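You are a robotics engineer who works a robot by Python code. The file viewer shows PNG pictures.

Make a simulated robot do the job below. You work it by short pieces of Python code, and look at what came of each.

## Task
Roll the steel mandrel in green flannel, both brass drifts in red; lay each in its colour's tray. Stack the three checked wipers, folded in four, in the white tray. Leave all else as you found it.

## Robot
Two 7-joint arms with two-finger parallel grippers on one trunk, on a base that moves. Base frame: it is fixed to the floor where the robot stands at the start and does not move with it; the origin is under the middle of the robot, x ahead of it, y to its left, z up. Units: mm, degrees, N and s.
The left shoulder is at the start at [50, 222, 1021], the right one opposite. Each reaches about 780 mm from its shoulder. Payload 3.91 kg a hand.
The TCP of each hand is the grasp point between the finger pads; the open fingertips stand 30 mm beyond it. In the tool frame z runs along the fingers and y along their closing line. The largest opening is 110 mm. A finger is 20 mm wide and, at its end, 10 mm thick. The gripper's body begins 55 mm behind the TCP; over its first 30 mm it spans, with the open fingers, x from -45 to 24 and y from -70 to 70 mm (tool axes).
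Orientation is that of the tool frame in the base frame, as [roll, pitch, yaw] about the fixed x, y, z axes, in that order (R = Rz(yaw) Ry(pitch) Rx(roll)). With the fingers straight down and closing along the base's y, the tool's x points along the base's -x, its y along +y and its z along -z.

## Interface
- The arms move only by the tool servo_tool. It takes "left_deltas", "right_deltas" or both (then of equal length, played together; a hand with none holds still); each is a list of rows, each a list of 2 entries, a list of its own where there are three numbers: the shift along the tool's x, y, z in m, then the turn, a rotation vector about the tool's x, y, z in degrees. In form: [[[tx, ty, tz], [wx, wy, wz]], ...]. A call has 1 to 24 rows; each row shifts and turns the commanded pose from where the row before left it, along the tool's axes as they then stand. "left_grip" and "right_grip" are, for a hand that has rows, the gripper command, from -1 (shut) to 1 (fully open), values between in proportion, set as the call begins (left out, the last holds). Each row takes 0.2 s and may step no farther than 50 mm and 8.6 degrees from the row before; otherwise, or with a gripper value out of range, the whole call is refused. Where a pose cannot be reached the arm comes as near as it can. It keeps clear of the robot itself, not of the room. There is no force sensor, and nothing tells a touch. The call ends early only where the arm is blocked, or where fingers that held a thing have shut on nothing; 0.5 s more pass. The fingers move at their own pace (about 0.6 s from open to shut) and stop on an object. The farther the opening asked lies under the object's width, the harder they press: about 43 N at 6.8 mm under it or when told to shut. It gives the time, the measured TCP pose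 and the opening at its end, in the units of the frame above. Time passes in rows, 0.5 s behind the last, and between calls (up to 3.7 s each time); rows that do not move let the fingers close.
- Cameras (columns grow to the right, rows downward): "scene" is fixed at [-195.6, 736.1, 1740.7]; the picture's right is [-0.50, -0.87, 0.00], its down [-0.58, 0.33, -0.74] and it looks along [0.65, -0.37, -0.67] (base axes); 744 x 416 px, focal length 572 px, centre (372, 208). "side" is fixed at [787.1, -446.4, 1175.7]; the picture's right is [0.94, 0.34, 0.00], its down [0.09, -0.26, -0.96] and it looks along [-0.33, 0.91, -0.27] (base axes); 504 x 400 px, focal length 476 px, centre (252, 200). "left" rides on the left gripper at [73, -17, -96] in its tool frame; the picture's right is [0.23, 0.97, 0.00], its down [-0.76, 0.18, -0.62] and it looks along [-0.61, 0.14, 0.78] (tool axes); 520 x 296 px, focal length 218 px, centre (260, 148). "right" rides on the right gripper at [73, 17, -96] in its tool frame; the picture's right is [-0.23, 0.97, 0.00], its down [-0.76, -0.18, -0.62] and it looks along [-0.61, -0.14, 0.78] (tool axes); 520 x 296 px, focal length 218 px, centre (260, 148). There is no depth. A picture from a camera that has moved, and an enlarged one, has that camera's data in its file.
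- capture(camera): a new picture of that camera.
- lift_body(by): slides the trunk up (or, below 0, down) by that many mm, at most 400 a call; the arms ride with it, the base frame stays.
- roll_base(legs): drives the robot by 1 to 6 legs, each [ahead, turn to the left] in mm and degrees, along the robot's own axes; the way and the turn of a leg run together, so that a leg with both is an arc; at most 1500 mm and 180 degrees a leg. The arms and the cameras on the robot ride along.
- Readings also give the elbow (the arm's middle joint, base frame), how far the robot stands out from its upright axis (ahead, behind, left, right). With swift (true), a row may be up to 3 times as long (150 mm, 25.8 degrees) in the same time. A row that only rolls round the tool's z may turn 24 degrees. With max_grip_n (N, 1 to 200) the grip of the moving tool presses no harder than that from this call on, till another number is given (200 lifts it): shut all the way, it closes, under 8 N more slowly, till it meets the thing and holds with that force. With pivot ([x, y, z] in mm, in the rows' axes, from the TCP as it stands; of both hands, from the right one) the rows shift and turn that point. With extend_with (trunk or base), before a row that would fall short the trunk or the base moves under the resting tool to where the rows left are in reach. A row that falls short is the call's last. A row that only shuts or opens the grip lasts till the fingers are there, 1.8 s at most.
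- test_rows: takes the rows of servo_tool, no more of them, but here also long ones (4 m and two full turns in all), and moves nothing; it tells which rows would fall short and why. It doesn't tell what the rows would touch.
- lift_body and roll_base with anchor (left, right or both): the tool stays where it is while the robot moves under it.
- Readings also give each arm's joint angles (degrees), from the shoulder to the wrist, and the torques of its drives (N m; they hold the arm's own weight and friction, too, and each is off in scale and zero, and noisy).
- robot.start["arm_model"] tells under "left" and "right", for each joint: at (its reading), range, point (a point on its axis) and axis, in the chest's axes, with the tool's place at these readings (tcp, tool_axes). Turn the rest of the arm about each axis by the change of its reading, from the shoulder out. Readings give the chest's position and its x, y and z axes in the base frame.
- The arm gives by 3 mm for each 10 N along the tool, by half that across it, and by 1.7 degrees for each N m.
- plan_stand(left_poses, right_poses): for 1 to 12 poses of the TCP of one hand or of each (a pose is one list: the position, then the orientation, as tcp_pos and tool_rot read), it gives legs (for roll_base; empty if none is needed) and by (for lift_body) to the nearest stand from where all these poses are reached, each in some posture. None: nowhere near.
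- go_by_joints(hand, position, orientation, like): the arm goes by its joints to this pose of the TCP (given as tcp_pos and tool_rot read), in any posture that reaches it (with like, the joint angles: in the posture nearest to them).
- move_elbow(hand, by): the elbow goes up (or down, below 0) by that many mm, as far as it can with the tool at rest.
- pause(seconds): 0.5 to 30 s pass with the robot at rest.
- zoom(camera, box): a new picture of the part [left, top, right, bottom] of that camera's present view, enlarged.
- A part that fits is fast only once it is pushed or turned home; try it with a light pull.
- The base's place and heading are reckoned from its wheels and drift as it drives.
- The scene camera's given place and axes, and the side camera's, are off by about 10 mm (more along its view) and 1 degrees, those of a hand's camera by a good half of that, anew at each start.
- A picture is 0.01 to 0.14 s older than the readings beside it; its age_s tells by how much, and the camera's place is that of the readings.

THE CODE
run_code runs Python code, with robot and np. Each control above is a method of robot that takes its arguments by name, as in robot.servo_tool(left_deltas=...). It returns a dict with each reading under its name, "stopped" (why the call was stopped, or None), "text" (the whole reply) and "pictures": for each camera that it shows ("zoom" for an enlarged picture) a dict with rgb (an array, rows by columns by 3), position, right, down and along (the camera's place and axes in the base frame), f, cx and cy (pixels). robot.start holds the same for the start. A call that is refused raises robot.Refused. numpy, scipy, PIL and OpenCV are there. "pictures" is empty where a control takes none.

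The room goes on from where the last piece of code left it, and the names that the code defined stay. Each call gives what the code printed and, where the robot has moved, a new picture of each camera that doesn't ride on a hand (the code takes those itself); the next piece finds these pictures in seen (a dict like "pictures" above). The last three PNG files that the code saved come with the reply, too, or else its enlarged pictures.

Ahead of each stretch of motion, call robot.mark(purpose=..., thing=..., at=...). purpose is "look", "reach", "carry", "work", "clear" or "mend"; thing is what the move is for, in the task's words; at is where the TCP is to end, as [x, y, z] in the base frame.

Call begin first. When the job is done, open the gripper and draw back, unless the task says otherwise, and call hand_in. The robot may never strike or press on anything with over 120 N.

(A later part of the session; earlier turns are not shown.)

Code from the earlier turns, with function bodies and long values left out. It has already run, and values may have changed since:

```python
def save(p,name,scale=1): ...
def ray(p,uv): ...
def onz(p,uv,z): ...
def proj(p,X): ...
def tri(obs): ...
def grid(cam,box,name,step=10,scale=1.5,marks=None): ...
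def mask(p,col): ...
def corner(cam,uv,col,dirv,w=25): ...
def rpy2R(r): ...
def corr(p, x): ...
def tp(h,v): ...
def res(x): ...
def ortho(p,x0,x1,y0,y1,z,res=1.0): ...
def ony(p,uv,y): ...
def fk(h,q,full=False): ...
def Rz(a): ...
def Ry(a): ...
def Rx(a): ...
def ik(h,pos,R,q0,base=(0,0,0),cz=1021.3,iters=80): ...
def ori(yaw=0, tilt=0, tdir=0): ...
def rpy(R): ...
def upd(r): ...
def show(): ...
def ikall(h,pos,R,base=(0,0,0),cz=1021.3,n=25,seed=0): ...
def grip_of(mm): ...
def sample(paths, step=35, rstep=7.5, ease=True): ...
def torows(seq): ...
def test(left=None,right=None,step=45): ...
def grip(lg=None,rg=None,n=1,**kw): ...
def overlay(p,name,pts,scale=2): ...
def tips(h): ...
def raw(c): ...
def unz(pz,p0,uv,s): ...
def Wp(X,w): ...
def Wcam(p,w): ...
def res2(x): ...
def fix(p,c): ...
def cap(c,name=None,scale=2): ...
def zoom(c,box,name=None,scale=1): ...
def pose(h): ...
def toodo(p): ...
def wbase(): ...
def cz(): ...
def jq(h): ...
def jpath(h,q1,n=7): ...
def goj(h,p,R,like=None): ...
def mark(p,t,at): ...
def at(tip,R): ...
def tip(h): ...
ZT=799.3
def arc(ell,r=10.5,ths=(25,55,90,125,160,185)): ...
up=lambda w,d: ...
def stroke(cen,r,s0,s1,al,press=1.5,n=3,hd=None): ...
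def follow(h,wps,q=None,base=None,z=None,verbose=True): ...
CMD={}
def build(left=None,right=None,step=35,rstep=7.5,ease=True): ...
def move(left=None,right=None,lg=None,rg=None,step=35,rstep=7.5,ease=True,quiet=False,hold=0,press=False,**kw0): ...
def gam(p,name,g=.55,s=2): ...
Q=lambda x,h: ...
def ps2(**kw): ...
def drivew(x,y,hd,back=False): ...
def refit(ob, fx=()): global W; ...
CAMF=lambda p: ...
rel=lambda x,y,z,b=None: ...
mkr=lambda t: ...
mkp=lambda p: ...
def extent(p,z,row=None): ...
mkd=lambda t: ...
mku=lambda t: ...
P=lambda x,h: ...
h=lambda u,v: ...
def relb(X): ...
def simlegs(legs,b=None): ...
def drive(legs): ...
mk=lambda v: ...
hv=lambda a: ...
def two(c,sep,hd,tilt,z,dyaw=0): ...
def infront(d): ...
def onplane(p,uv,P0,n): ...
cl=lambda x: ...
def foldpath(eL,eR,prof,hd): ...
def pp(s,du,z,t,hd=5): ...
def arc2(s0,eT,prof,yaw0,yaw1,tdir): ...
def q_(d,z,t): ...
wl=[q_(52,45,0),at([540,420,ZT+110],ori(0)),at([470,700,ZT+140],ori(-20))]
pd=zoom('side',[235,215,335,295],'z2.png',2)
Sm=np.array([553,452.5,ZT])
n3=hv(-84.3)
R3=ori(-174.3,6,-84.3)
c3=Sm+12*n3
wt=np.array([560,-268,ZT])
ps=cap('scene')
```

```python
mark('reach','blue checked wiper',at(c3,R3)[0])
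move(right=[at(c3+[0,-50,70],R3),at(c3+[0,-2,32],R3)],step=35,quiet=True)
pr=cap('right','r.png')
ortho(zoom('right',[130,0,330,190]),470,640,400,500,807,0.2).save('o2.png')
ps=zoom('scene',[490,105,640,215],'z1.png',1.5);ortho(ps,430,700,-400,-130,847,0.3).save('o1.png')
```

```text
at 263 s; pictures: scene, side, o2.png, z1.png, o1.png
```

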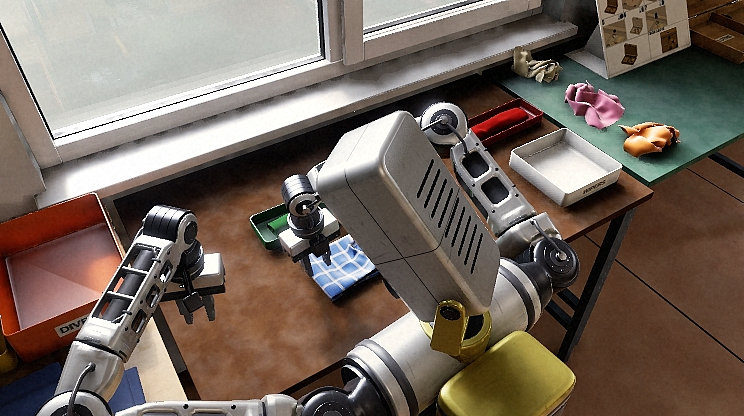

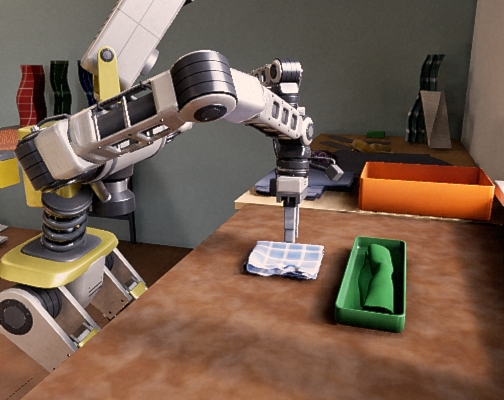

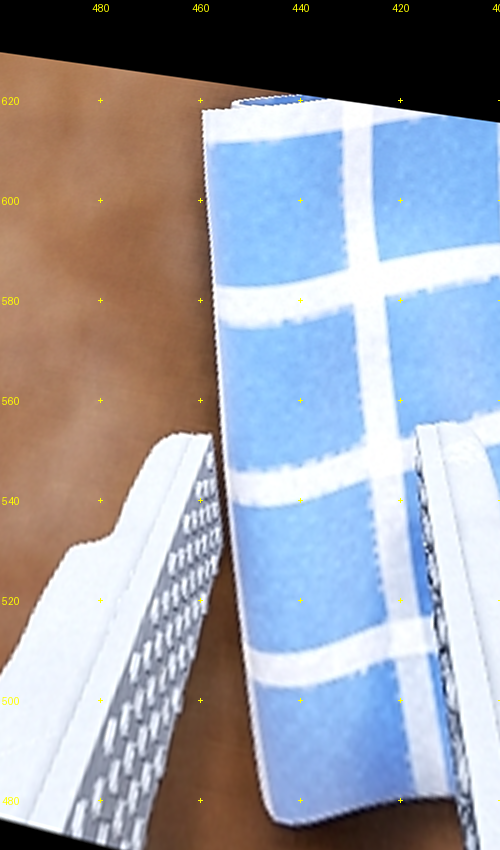

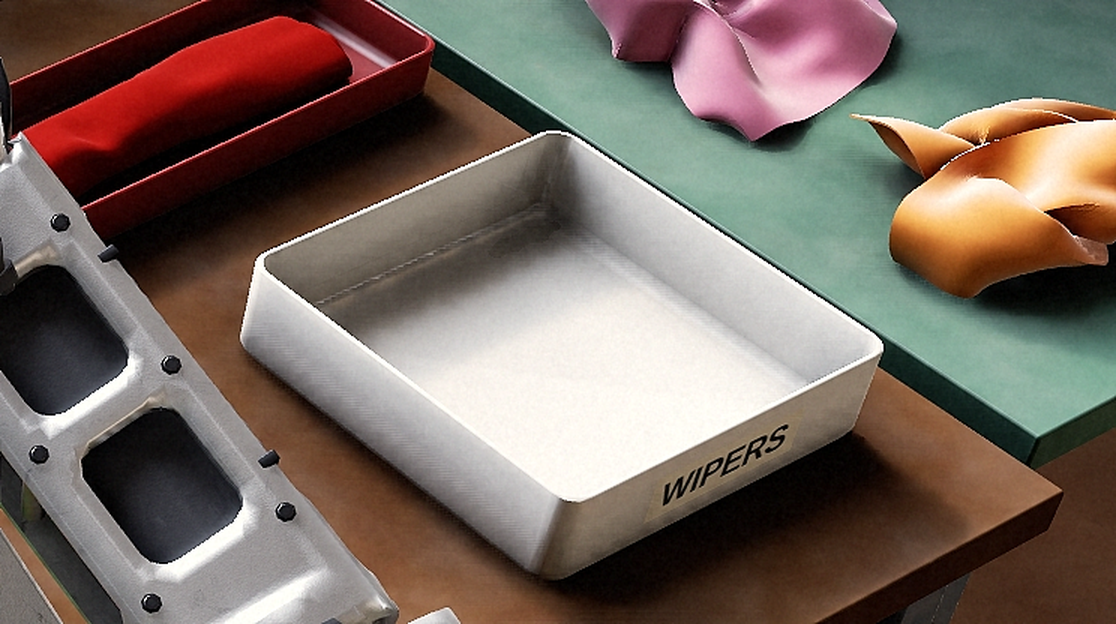

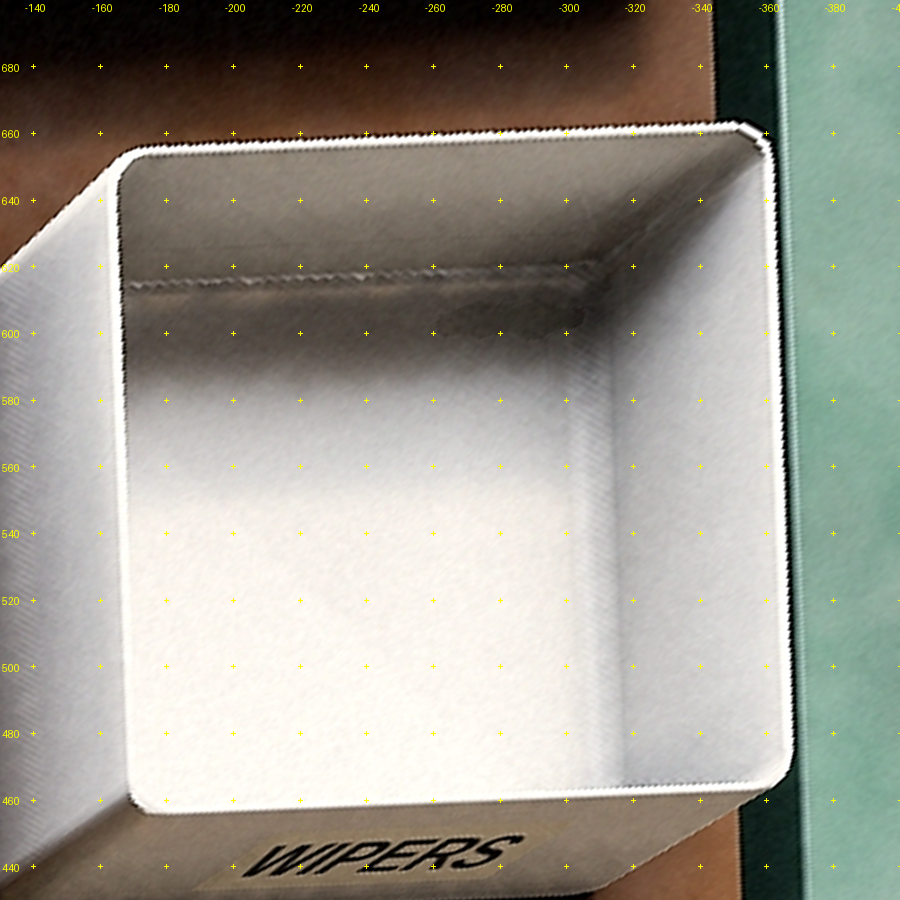

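```python
Sm=np.array([553,455.3,ZT]);c3=Sm+12.5*n3
move(right=[at(c3+[0,0,10],R3),at(c3+[0,0,1.5],R3)],step=18,press=True)
grip(rg=0,max_grip_n=25)
pr=zoom('right',[190,50,330,160],'r.png',1.5)
mark('carry','blue checked wiper',at(np.array([559,-210,ZT+15]),R3)[0])
move(right=[at(c3+[0,-8,50],R3),at(c3+[0,-45,130],ori(-175,18,-85))],step=25)
pd=zoom('side',[200,130,380,300],'z2.png',2);ps=zoom('scene',[250,160,400,320],'z1.png',1.5)
```

```text
right tip [553.93 441.71 802.66] err [-0.22 -1.14  1.86] rot err 0.3 open 33.4 q [ 112.    6. -118.   89.  -67.   73.   74.] el [482.0, 195.0, 1127.0]
open 25.7 11.2 None
right tip [553.7  397.41 930.  ] err [-0.55 -0.35  0.67] rot err 0.4 open 10.6 q [ 126.    6. -115.   85.  -58.   94.   68.] el [447.0, 189.0, 1191.0]
at 268 s; pictures: scene, side, r.png, z2.png, z1.png
```

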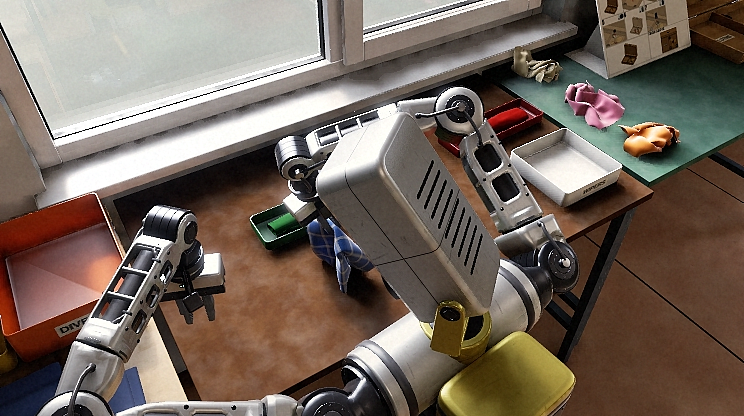

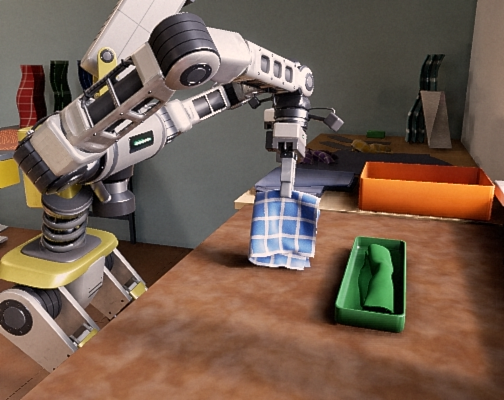

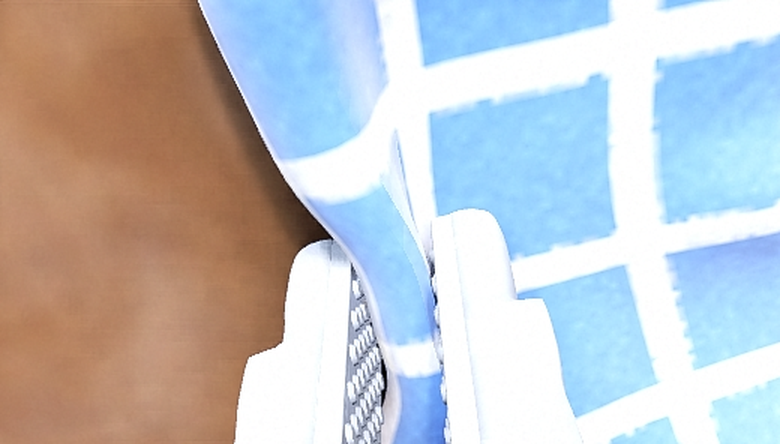

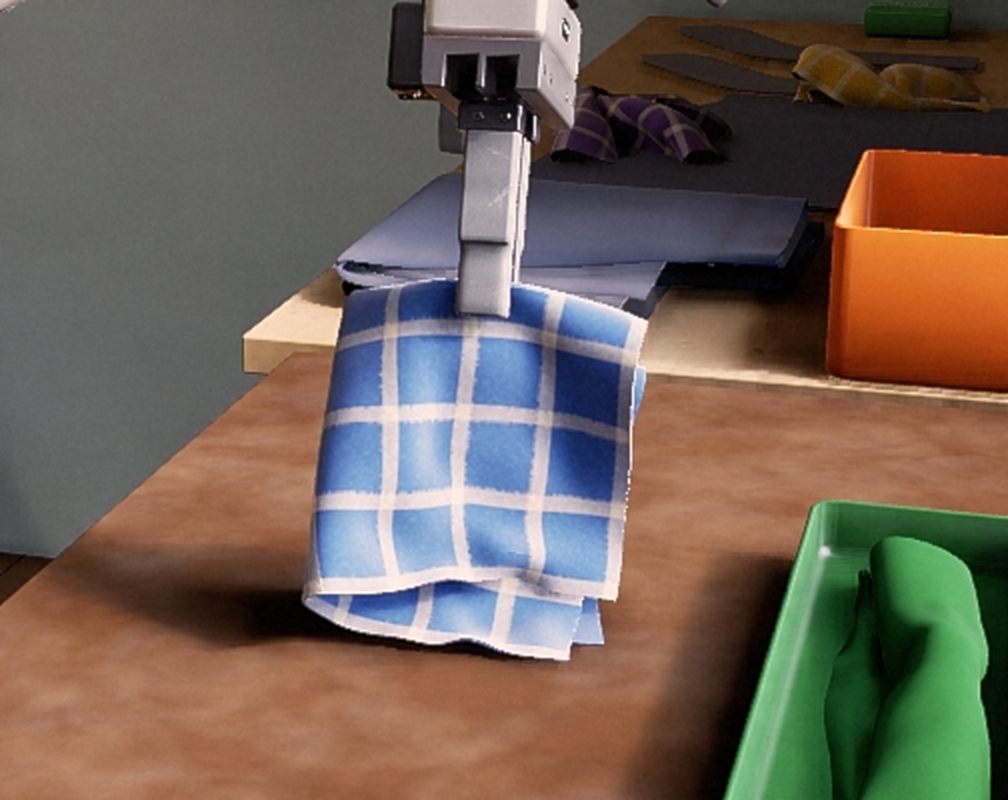

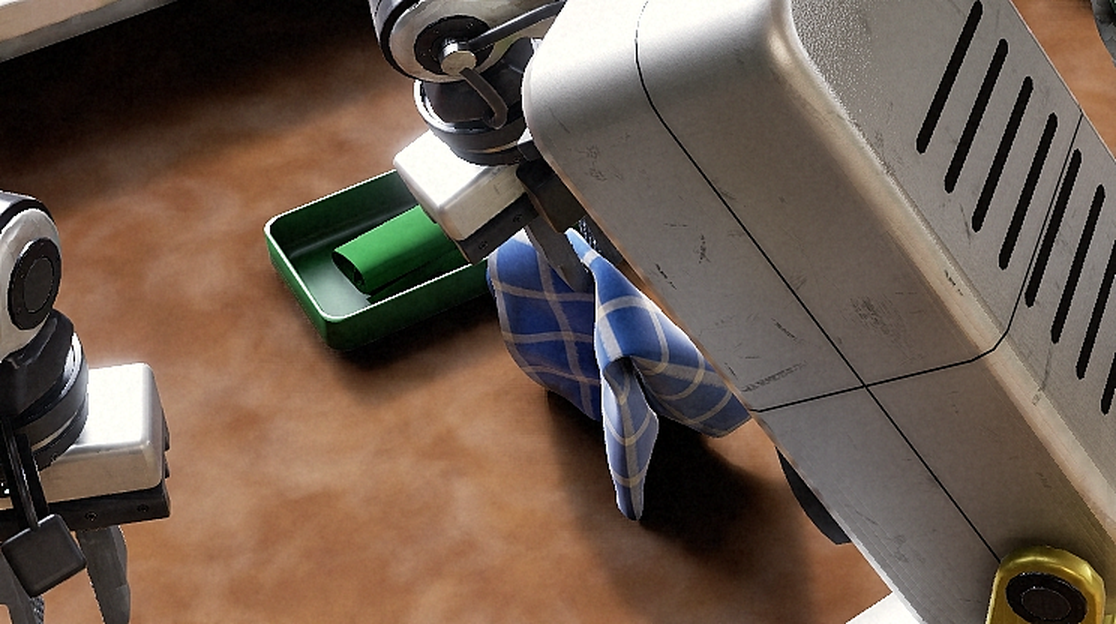

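```python
print(tri([(ps,np.array([632,520])/1.5),(pd,h(312,612))]), tri([(ps,np.array([748,418])/1.5),(pd,h(305,598))]))
pr=cap('right','r.png');pl=cap('left','l.png');print(tip('right'))
ps=zoom('scene',[295,205,385,305],'z1.png',2);gam(ps,'z1.png',0.6,2)
```

```text
(array([486.48, 404.87, 792.24]), [9.7, 9.7]) (array([502.17, 331.72, 825.72]), [1.1, 1.1])
[553.7  397.41 930.  ]
at 268 s; pictures: r.png, l.png, z1.png
```

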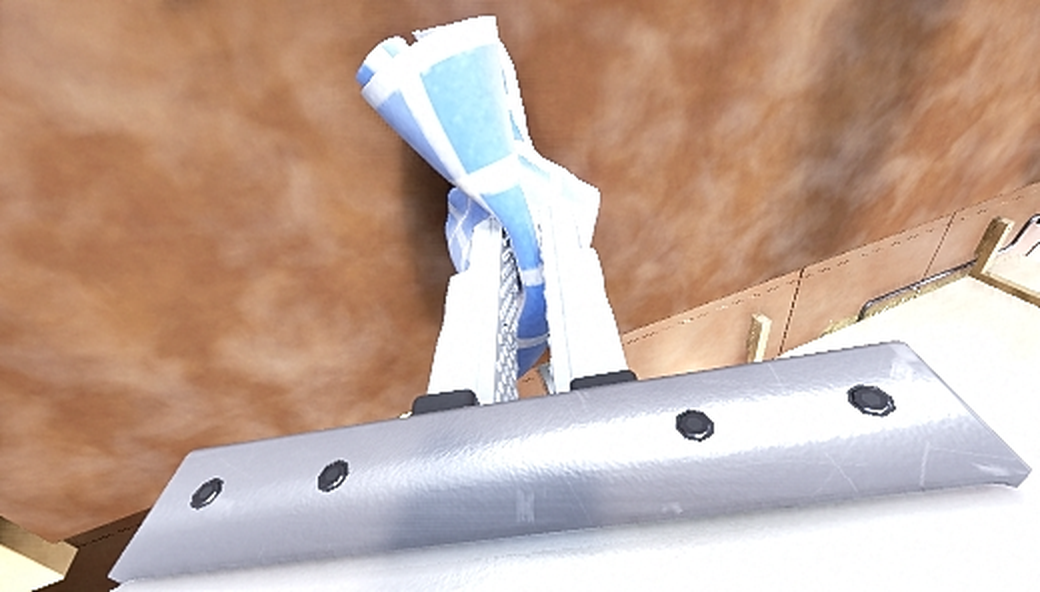

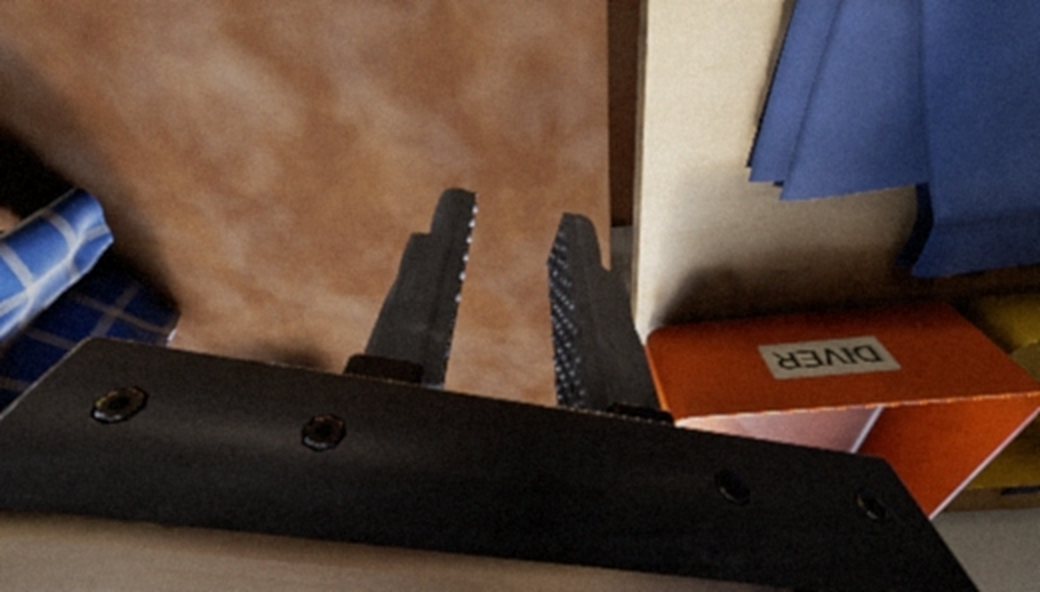

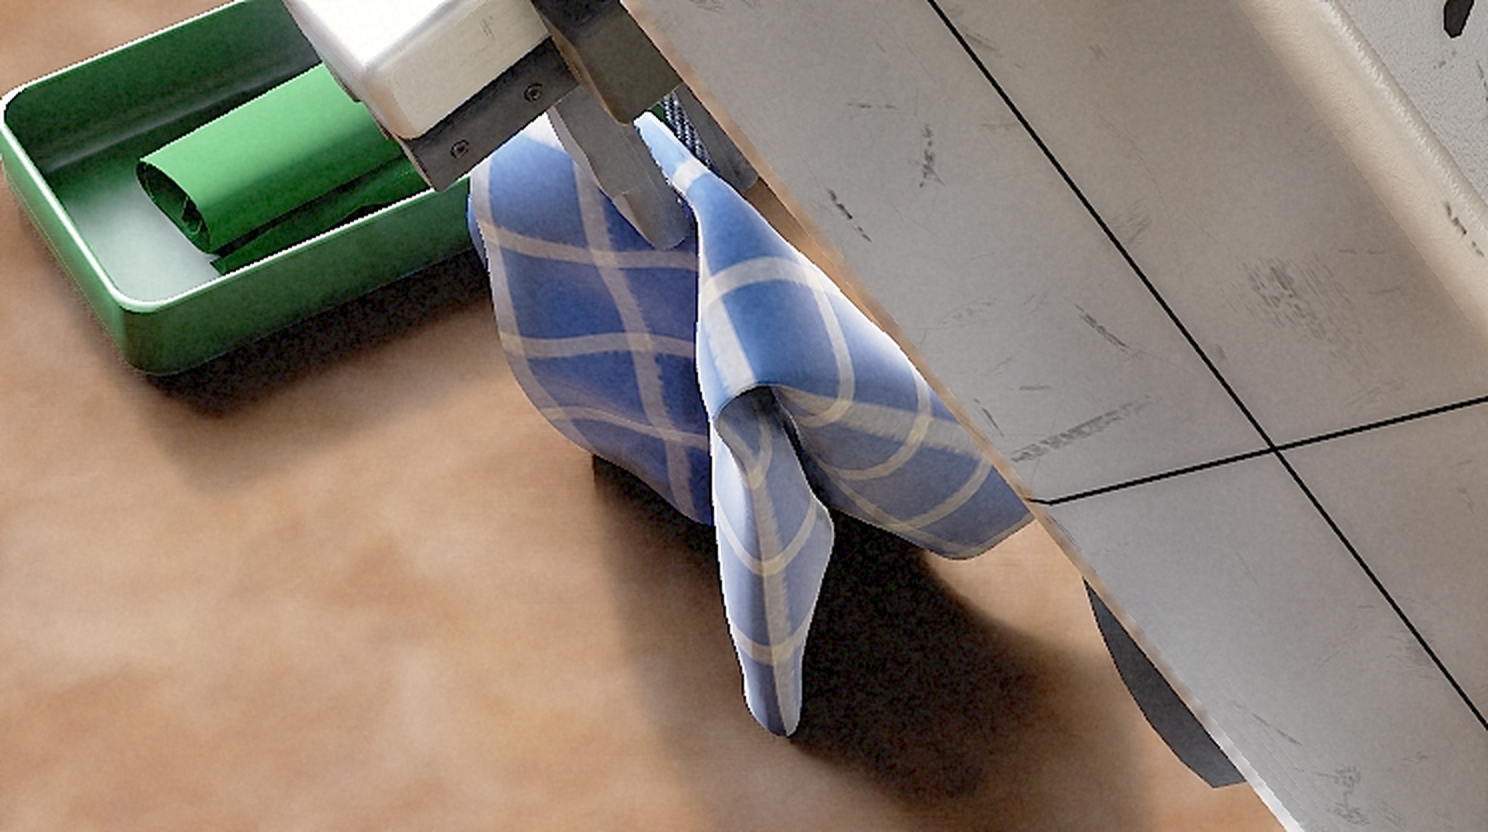

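```python
wt=np.array([559.3,-265.5,ZT]);vt=hv(92);ut=hv(2)
def tr(dy,z,t,dx=0): return at(wt+dy*vt+dx*ut+[0,0,z],ori(-178,t,-88))
w=[at([556,300,ZT+170],ori(-175,18,-85)),at([560,0,ZT+190],ori(-177,20,-87)),tr(90,190,30),tr(-25,172,45)]
test(right=w);follow('right',w+[tr(-25,125,45),tr(20,88,35),tr(50,45,18),tr(60,15,5)])
```

```text
every row is in reach
   [555. 309. 998.] [ 134.   23. -117.   96.  -59.   97.   62.] 0.0 [ 426.  109. 1209.]
   [ 559.   10. 1017.] [ 149.   66. -130.  100.  -85.  112.   27.] 0.0 [ 317.  -73. 1129.]
   [ 556. -161. 1015.] [ 154.   79. -134.   86. -113.  112.   -2.] 0.0 [ 285. -100. 1077.]
   [ 559. -269.  993.] [ 150.   84. -135.   77. -133.   98.  -13.] 0.0 [ 277. -106. 1052.]
   [ 559. -269.  946.] [ 145.   87. -137.   80. -134.   94.   -9.] 0.1 [ 271. -108. 1035.]
   [ 558. -228.  912.] [ 144.   88. -137.   84. -125.   96.   -4.] 0.1 [ 268. -109. 1031.]
   [ 557. -206.  873.] [ 142.   88. -138.   78. -107.   92.   -7.] 0.0 [ 270. -109. 1031.]
   [ 557. -203.  844.] [ 136.   85. -139.   68.  -91.   88.  -14.] 0.0 [ 279. -106. 1037.]
at 268 s; pictures: scene, side
```

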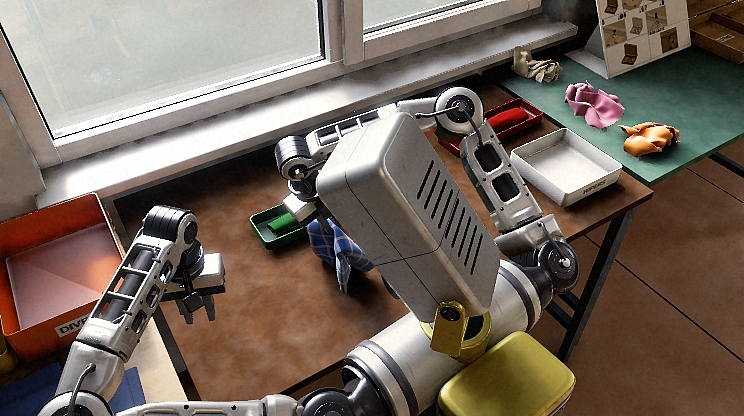

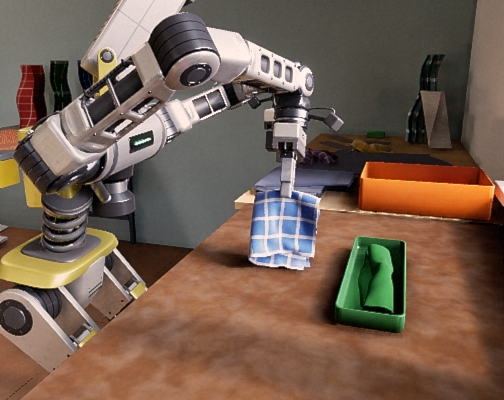

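```python
w=[at([556,300,ZT+170],ori(-175,18,-85)),at([560,0,ZT+190],ori(-177,20,-87)),tr(90,195,30),tr(-25,165,48)]
move(right=w,step=36)
pr=cap('right','r.png');ps=zoom('scene',[480,60,660,215],'z1.png',2)
```

```text
right tip [ 559.13 -290.24  961.79] err [-0.99  0.21 -2.47] rot err 0.2 open 10.1 q [ 138.   87. -124.   80. -138.   98.  -12.] el [273.0, -119.0, 1040.0]
at 273 s; pictures: scene, side, r.png, z1.png
```

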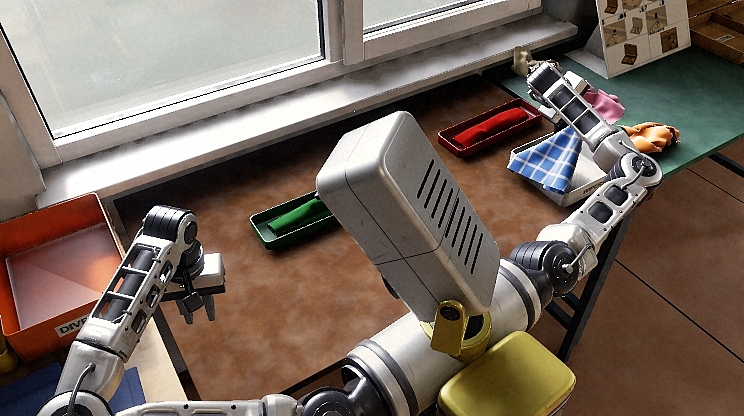

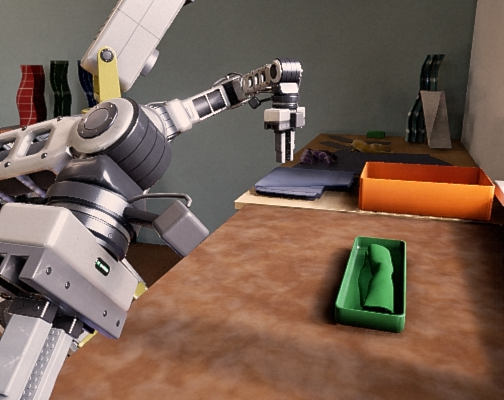

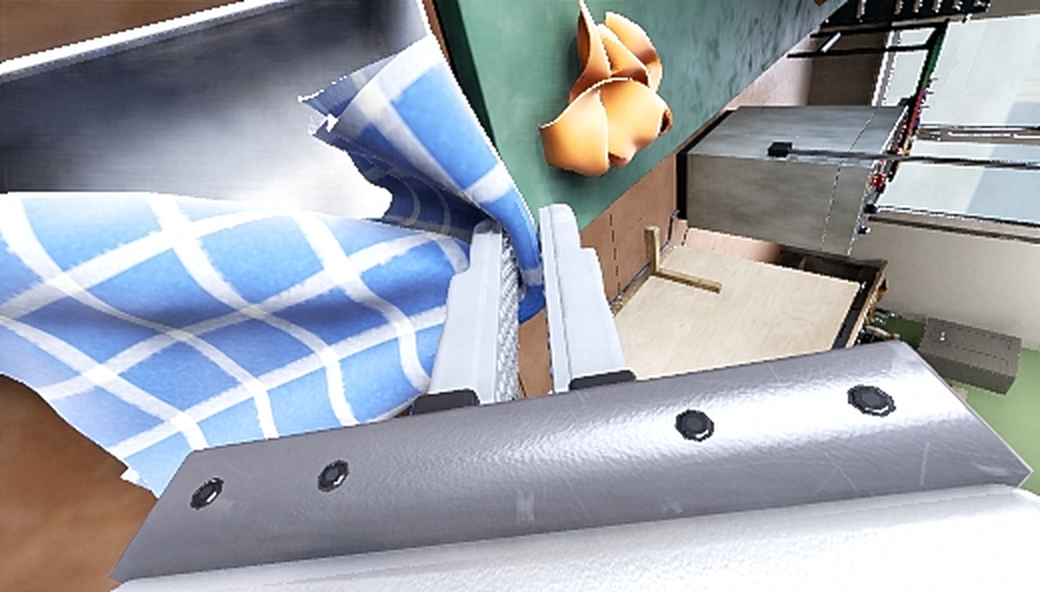

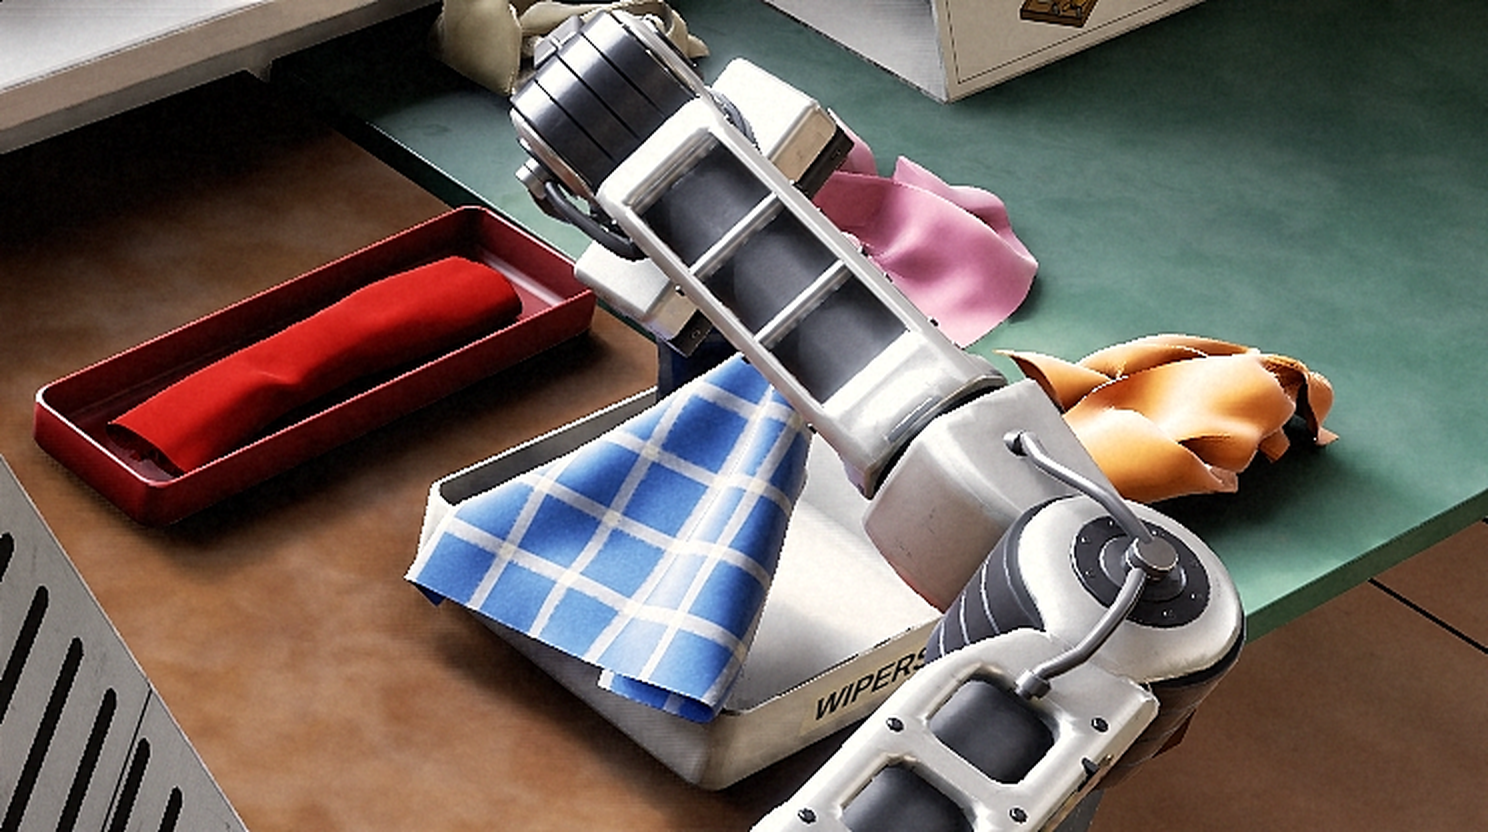

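```python
mark('mend','blue checked wiper',tr(-65,200,45)[0])
w=[tr(-62,205,45)]
test(right=w)
move(right=w,step=18)
pr=cap('right','r.png');ps=zoom('scene',[500,60,660,215],'z1.png',2);pd=zoom('side',[0,280,150,400],'z2.png',1.5)
```

```text
every row is in reach
right tip [ 562.23 -327.27 1003.95] err [ 0.66  0.15 -0.31] rot err 0.3 open 10.3 q [ 139.   80. -121.   64. -135.   94.  -22.] el [292.0, -111.0, 1065.0]
at 276 s; pictures: scene, side, r.png, z1.png, z2.png
```

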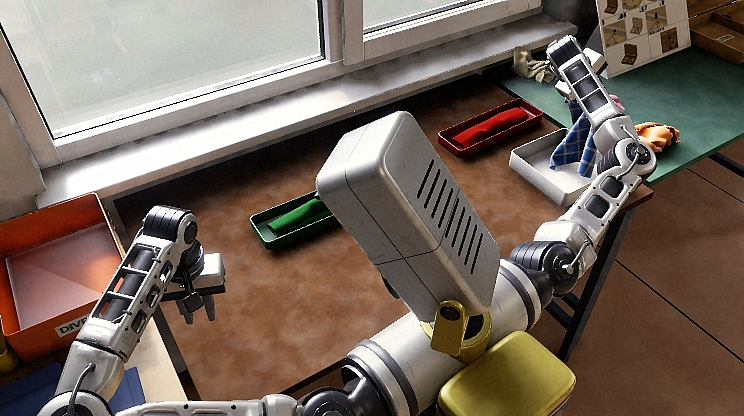

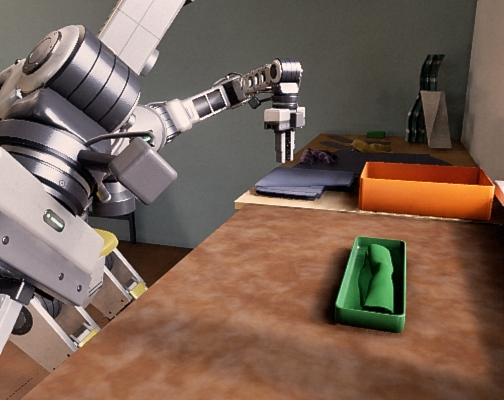

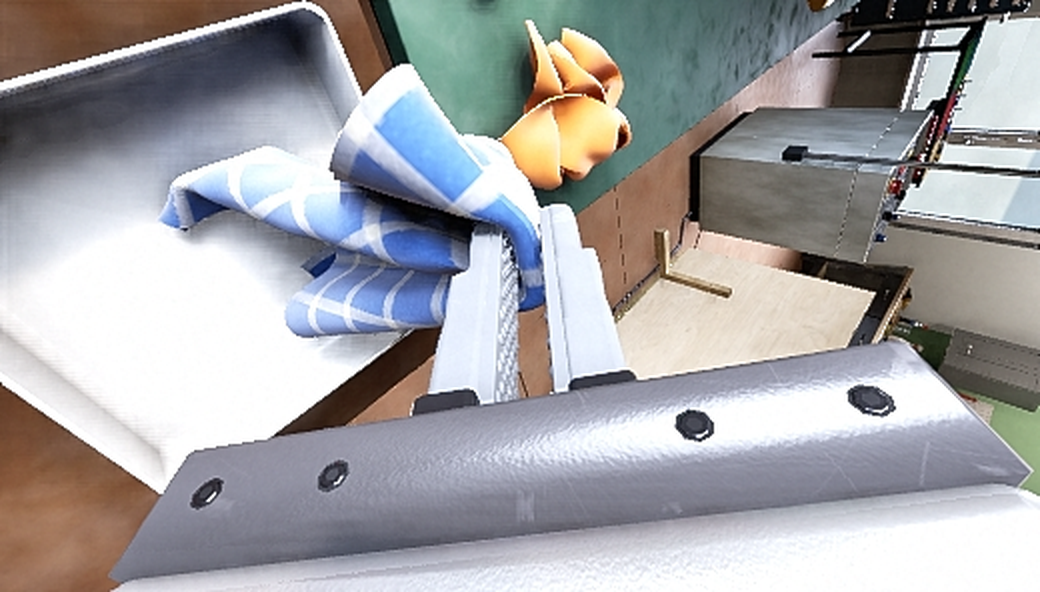

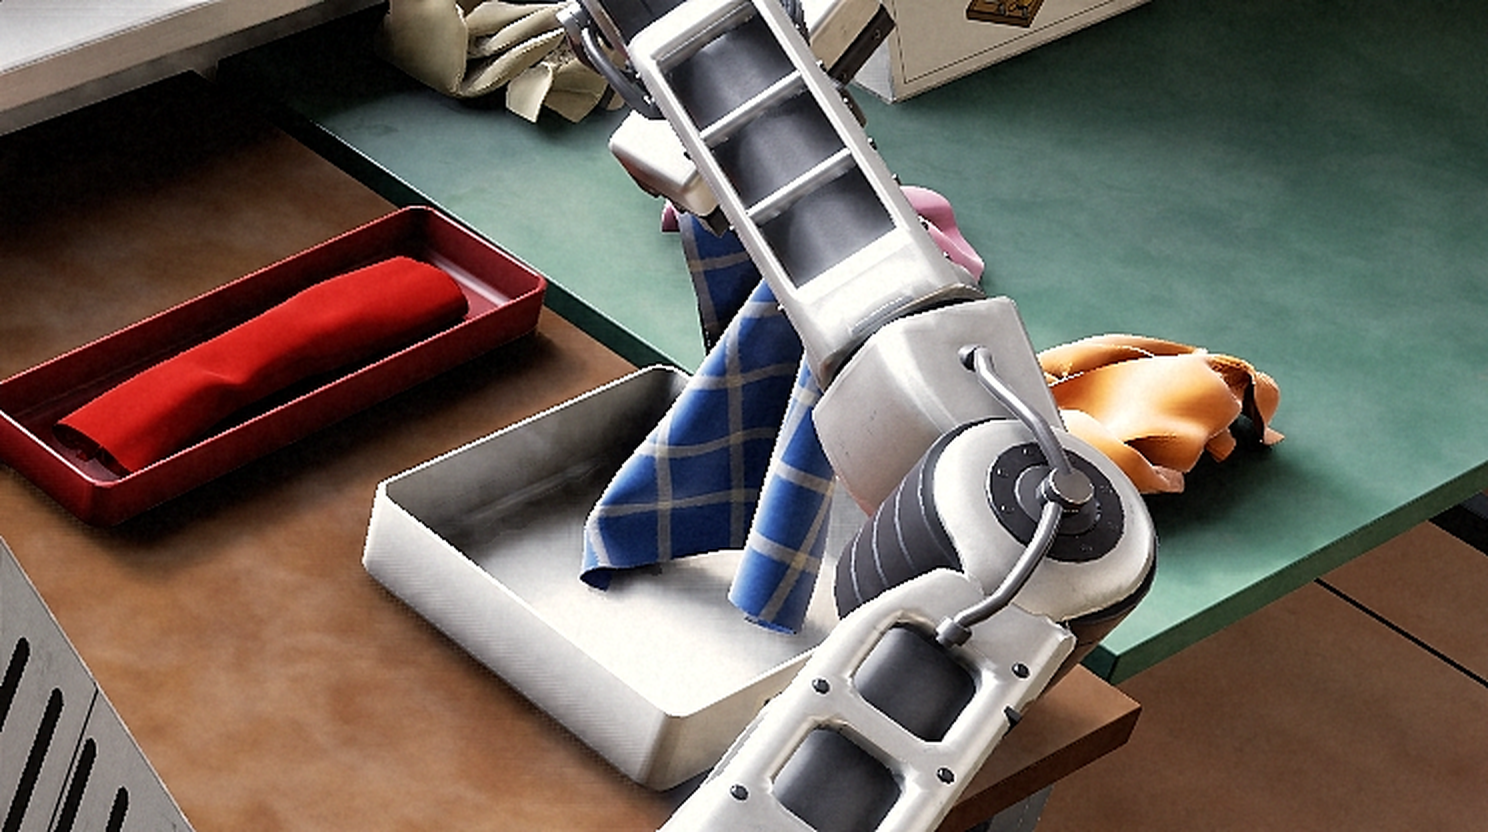

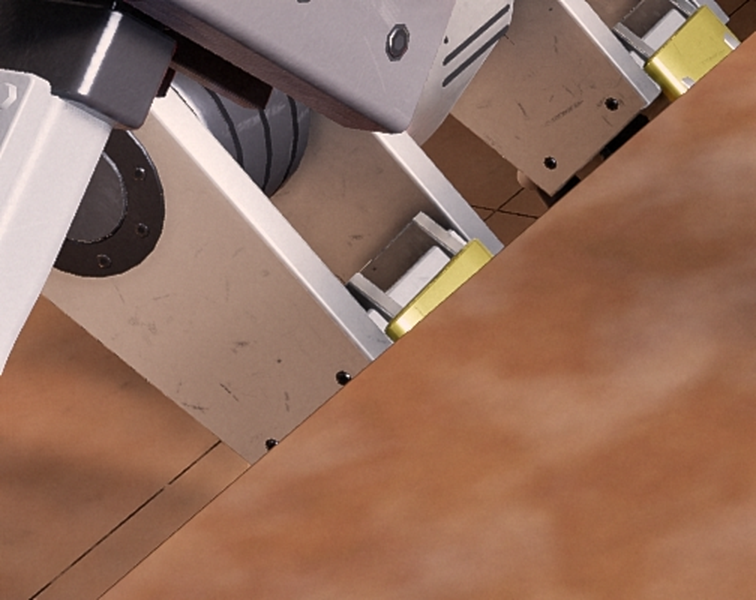

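```python
print(tri([(ps,h(600,588)),(pr,h(175,228))]),tri([(ps,h(790,630)),(pr,h(292,332))]))
w=[tr(40,200,36),tr(160,165,26),tr(260,100,22),tr(345,45,20),tr(385,16,16)]
test(right=w);follow('right',w)
mark('mend','blue checked wiper',w[-1][0])
move(right=w,step=26)
pr=cap('right','r.png');ps=zoom('scene',[380,120,560,260],'z1.png',2);pd=zoom('side',[130,260,330,400],'z2.png',2)
```

```text
(array([ 567.58, -245.2 ,  813.23]), [5.1, 5.1]) (array([ 485.2 , -266.7 ,  836.77]), [3.0, 3.0])
every row is in reach
   [ 557. -208. 1024.] [ 142.   81. -119.   81. -125.  110.  -11.] 0.0 [ 288. -101. 1064.]
   [553. -92. 991.] [ 144.   80. -125.   97. -106.  115.   11.] 0.2 [ 291.  -99. 1071.]
   [550.   6. 927.] [ 132.   76. -122.  111.  -96.  108.   34.] 0.0 [ 314.  -91. 1074.]
   [547.  90. 872.] [ 121.   66. -121.  117.  -92.   98.   52.] 0.0 [ 360.  -65. 1084.]
   [546. 128. 844.] [ 116.   62. -120.  118.  -91.   92.   58.] 0.1 [ 381.  -52. 1081.]
right tip [543.6  118.73 815.16] err [-2.1  -0.53 -0.14] rot err 0.3 open 10.3 q [ 119.   61. -124.  118.  -90.   91.   58.] el [378.0, -61.0, 1089.0]
at 281 s; pictures: scene, side, r.png, z1.png, z2.png
```

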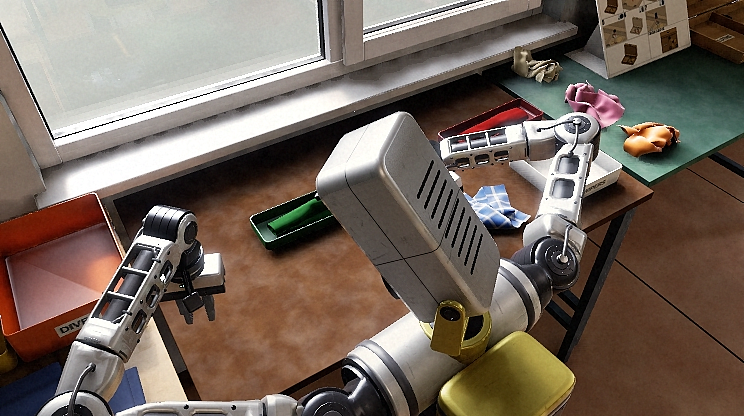

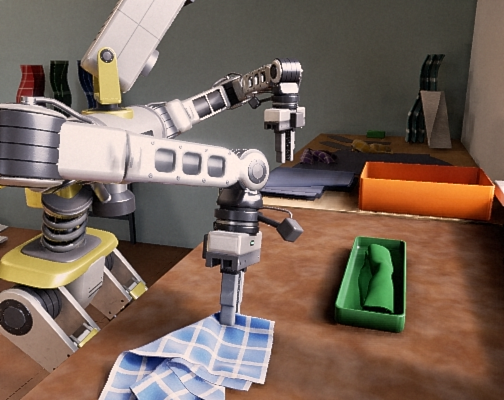

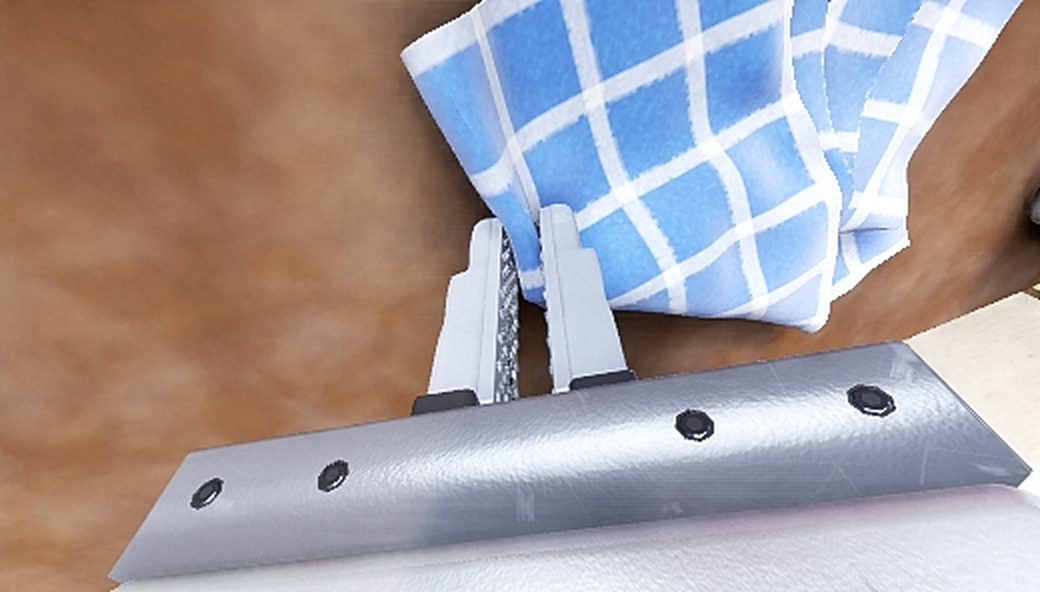

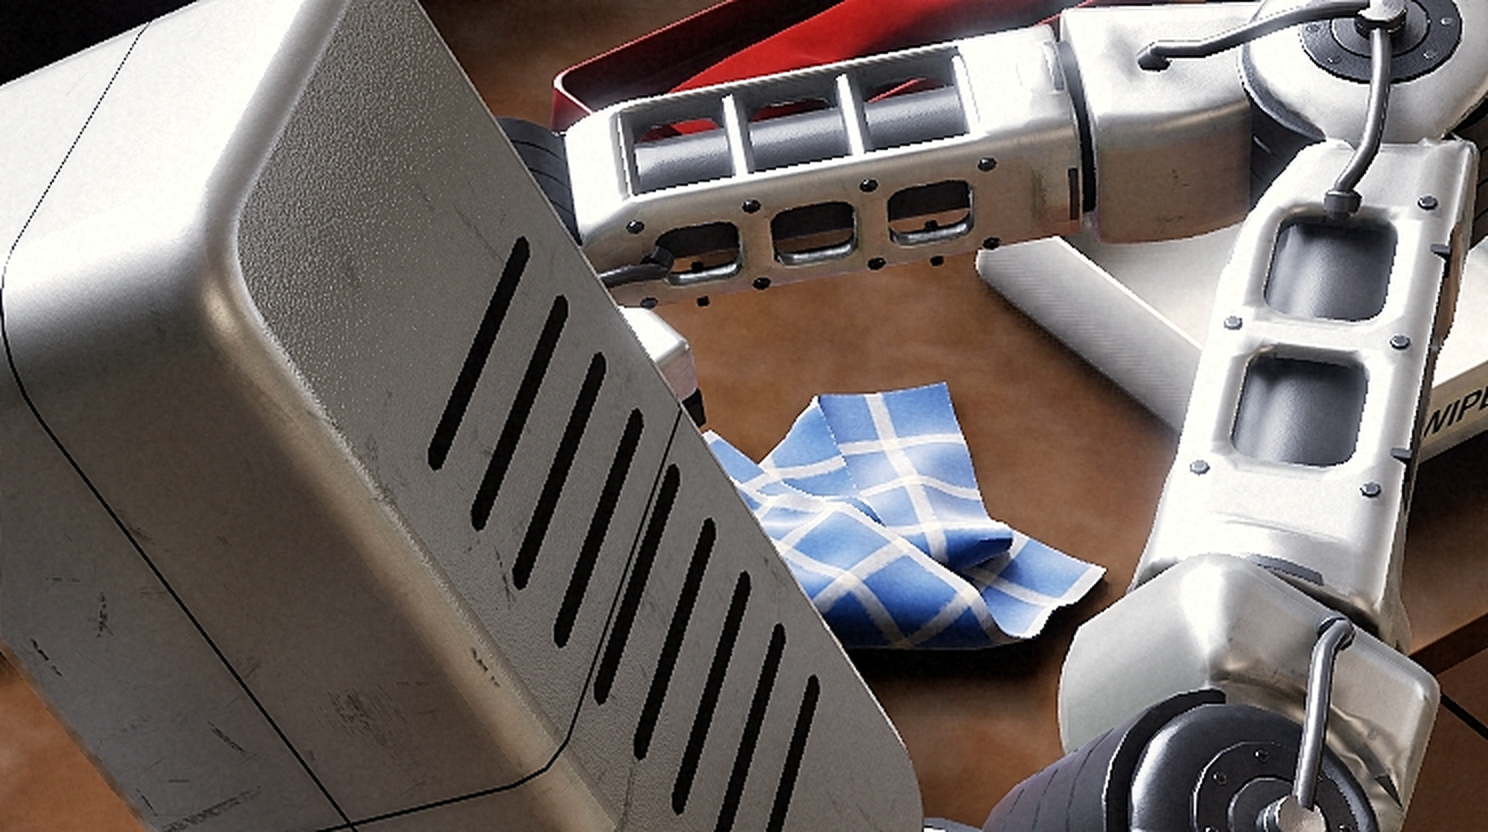

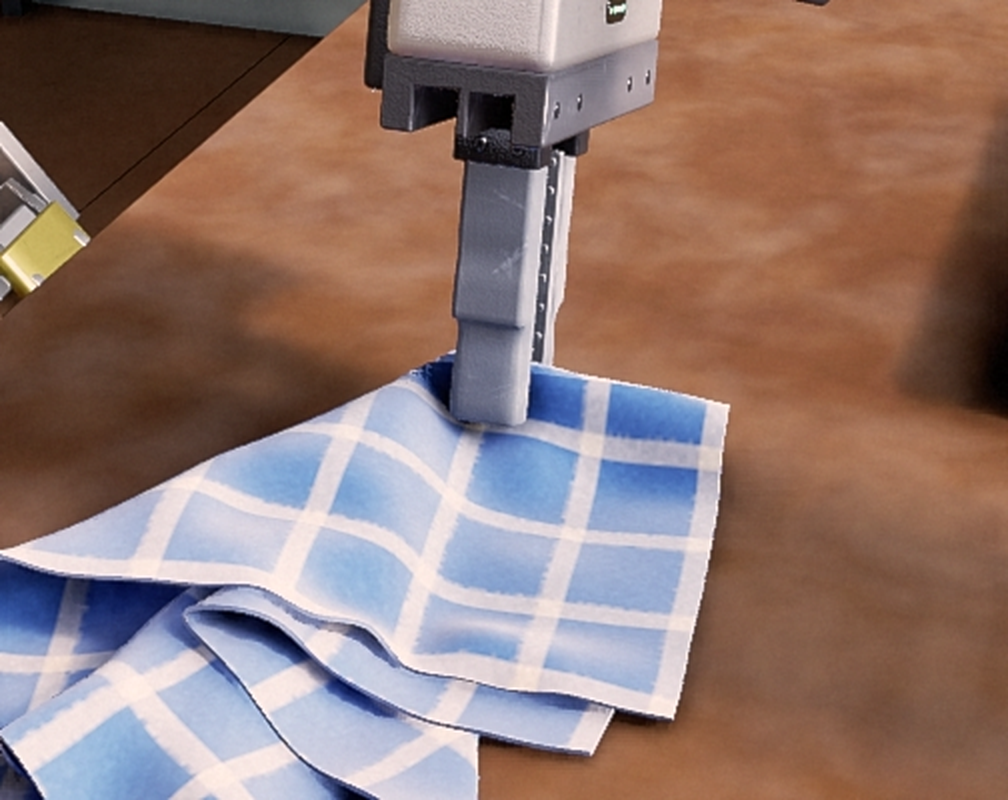

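```python
grip(rg=28,max_grip_n=200)
p0=tip('right')
move(right=[at(p0+[0,14,40],ori(-178,12,-88)),at([540,150,ZT+135],ori(-178,0,-88))],step=30)
pr=cap('right','r.png');ps=zoom('scene',[420,150,560,260],'z1.png',2);pd=zoom('side',[90,290,290,400],'z2.png',2)
```

```text
open 25.7 28.4 None
right tip [540.16 150.07 934.6 ] err [0.11 0.02 0.3 ] rot err 0.5 open 28.4 q [ 131.   65. -113.  112.  -69.   98.   50.] el [349.0, -74.0, 1109.0]
at 287 s; pictures: scene, side, r.png, z1.png, z2.png
```

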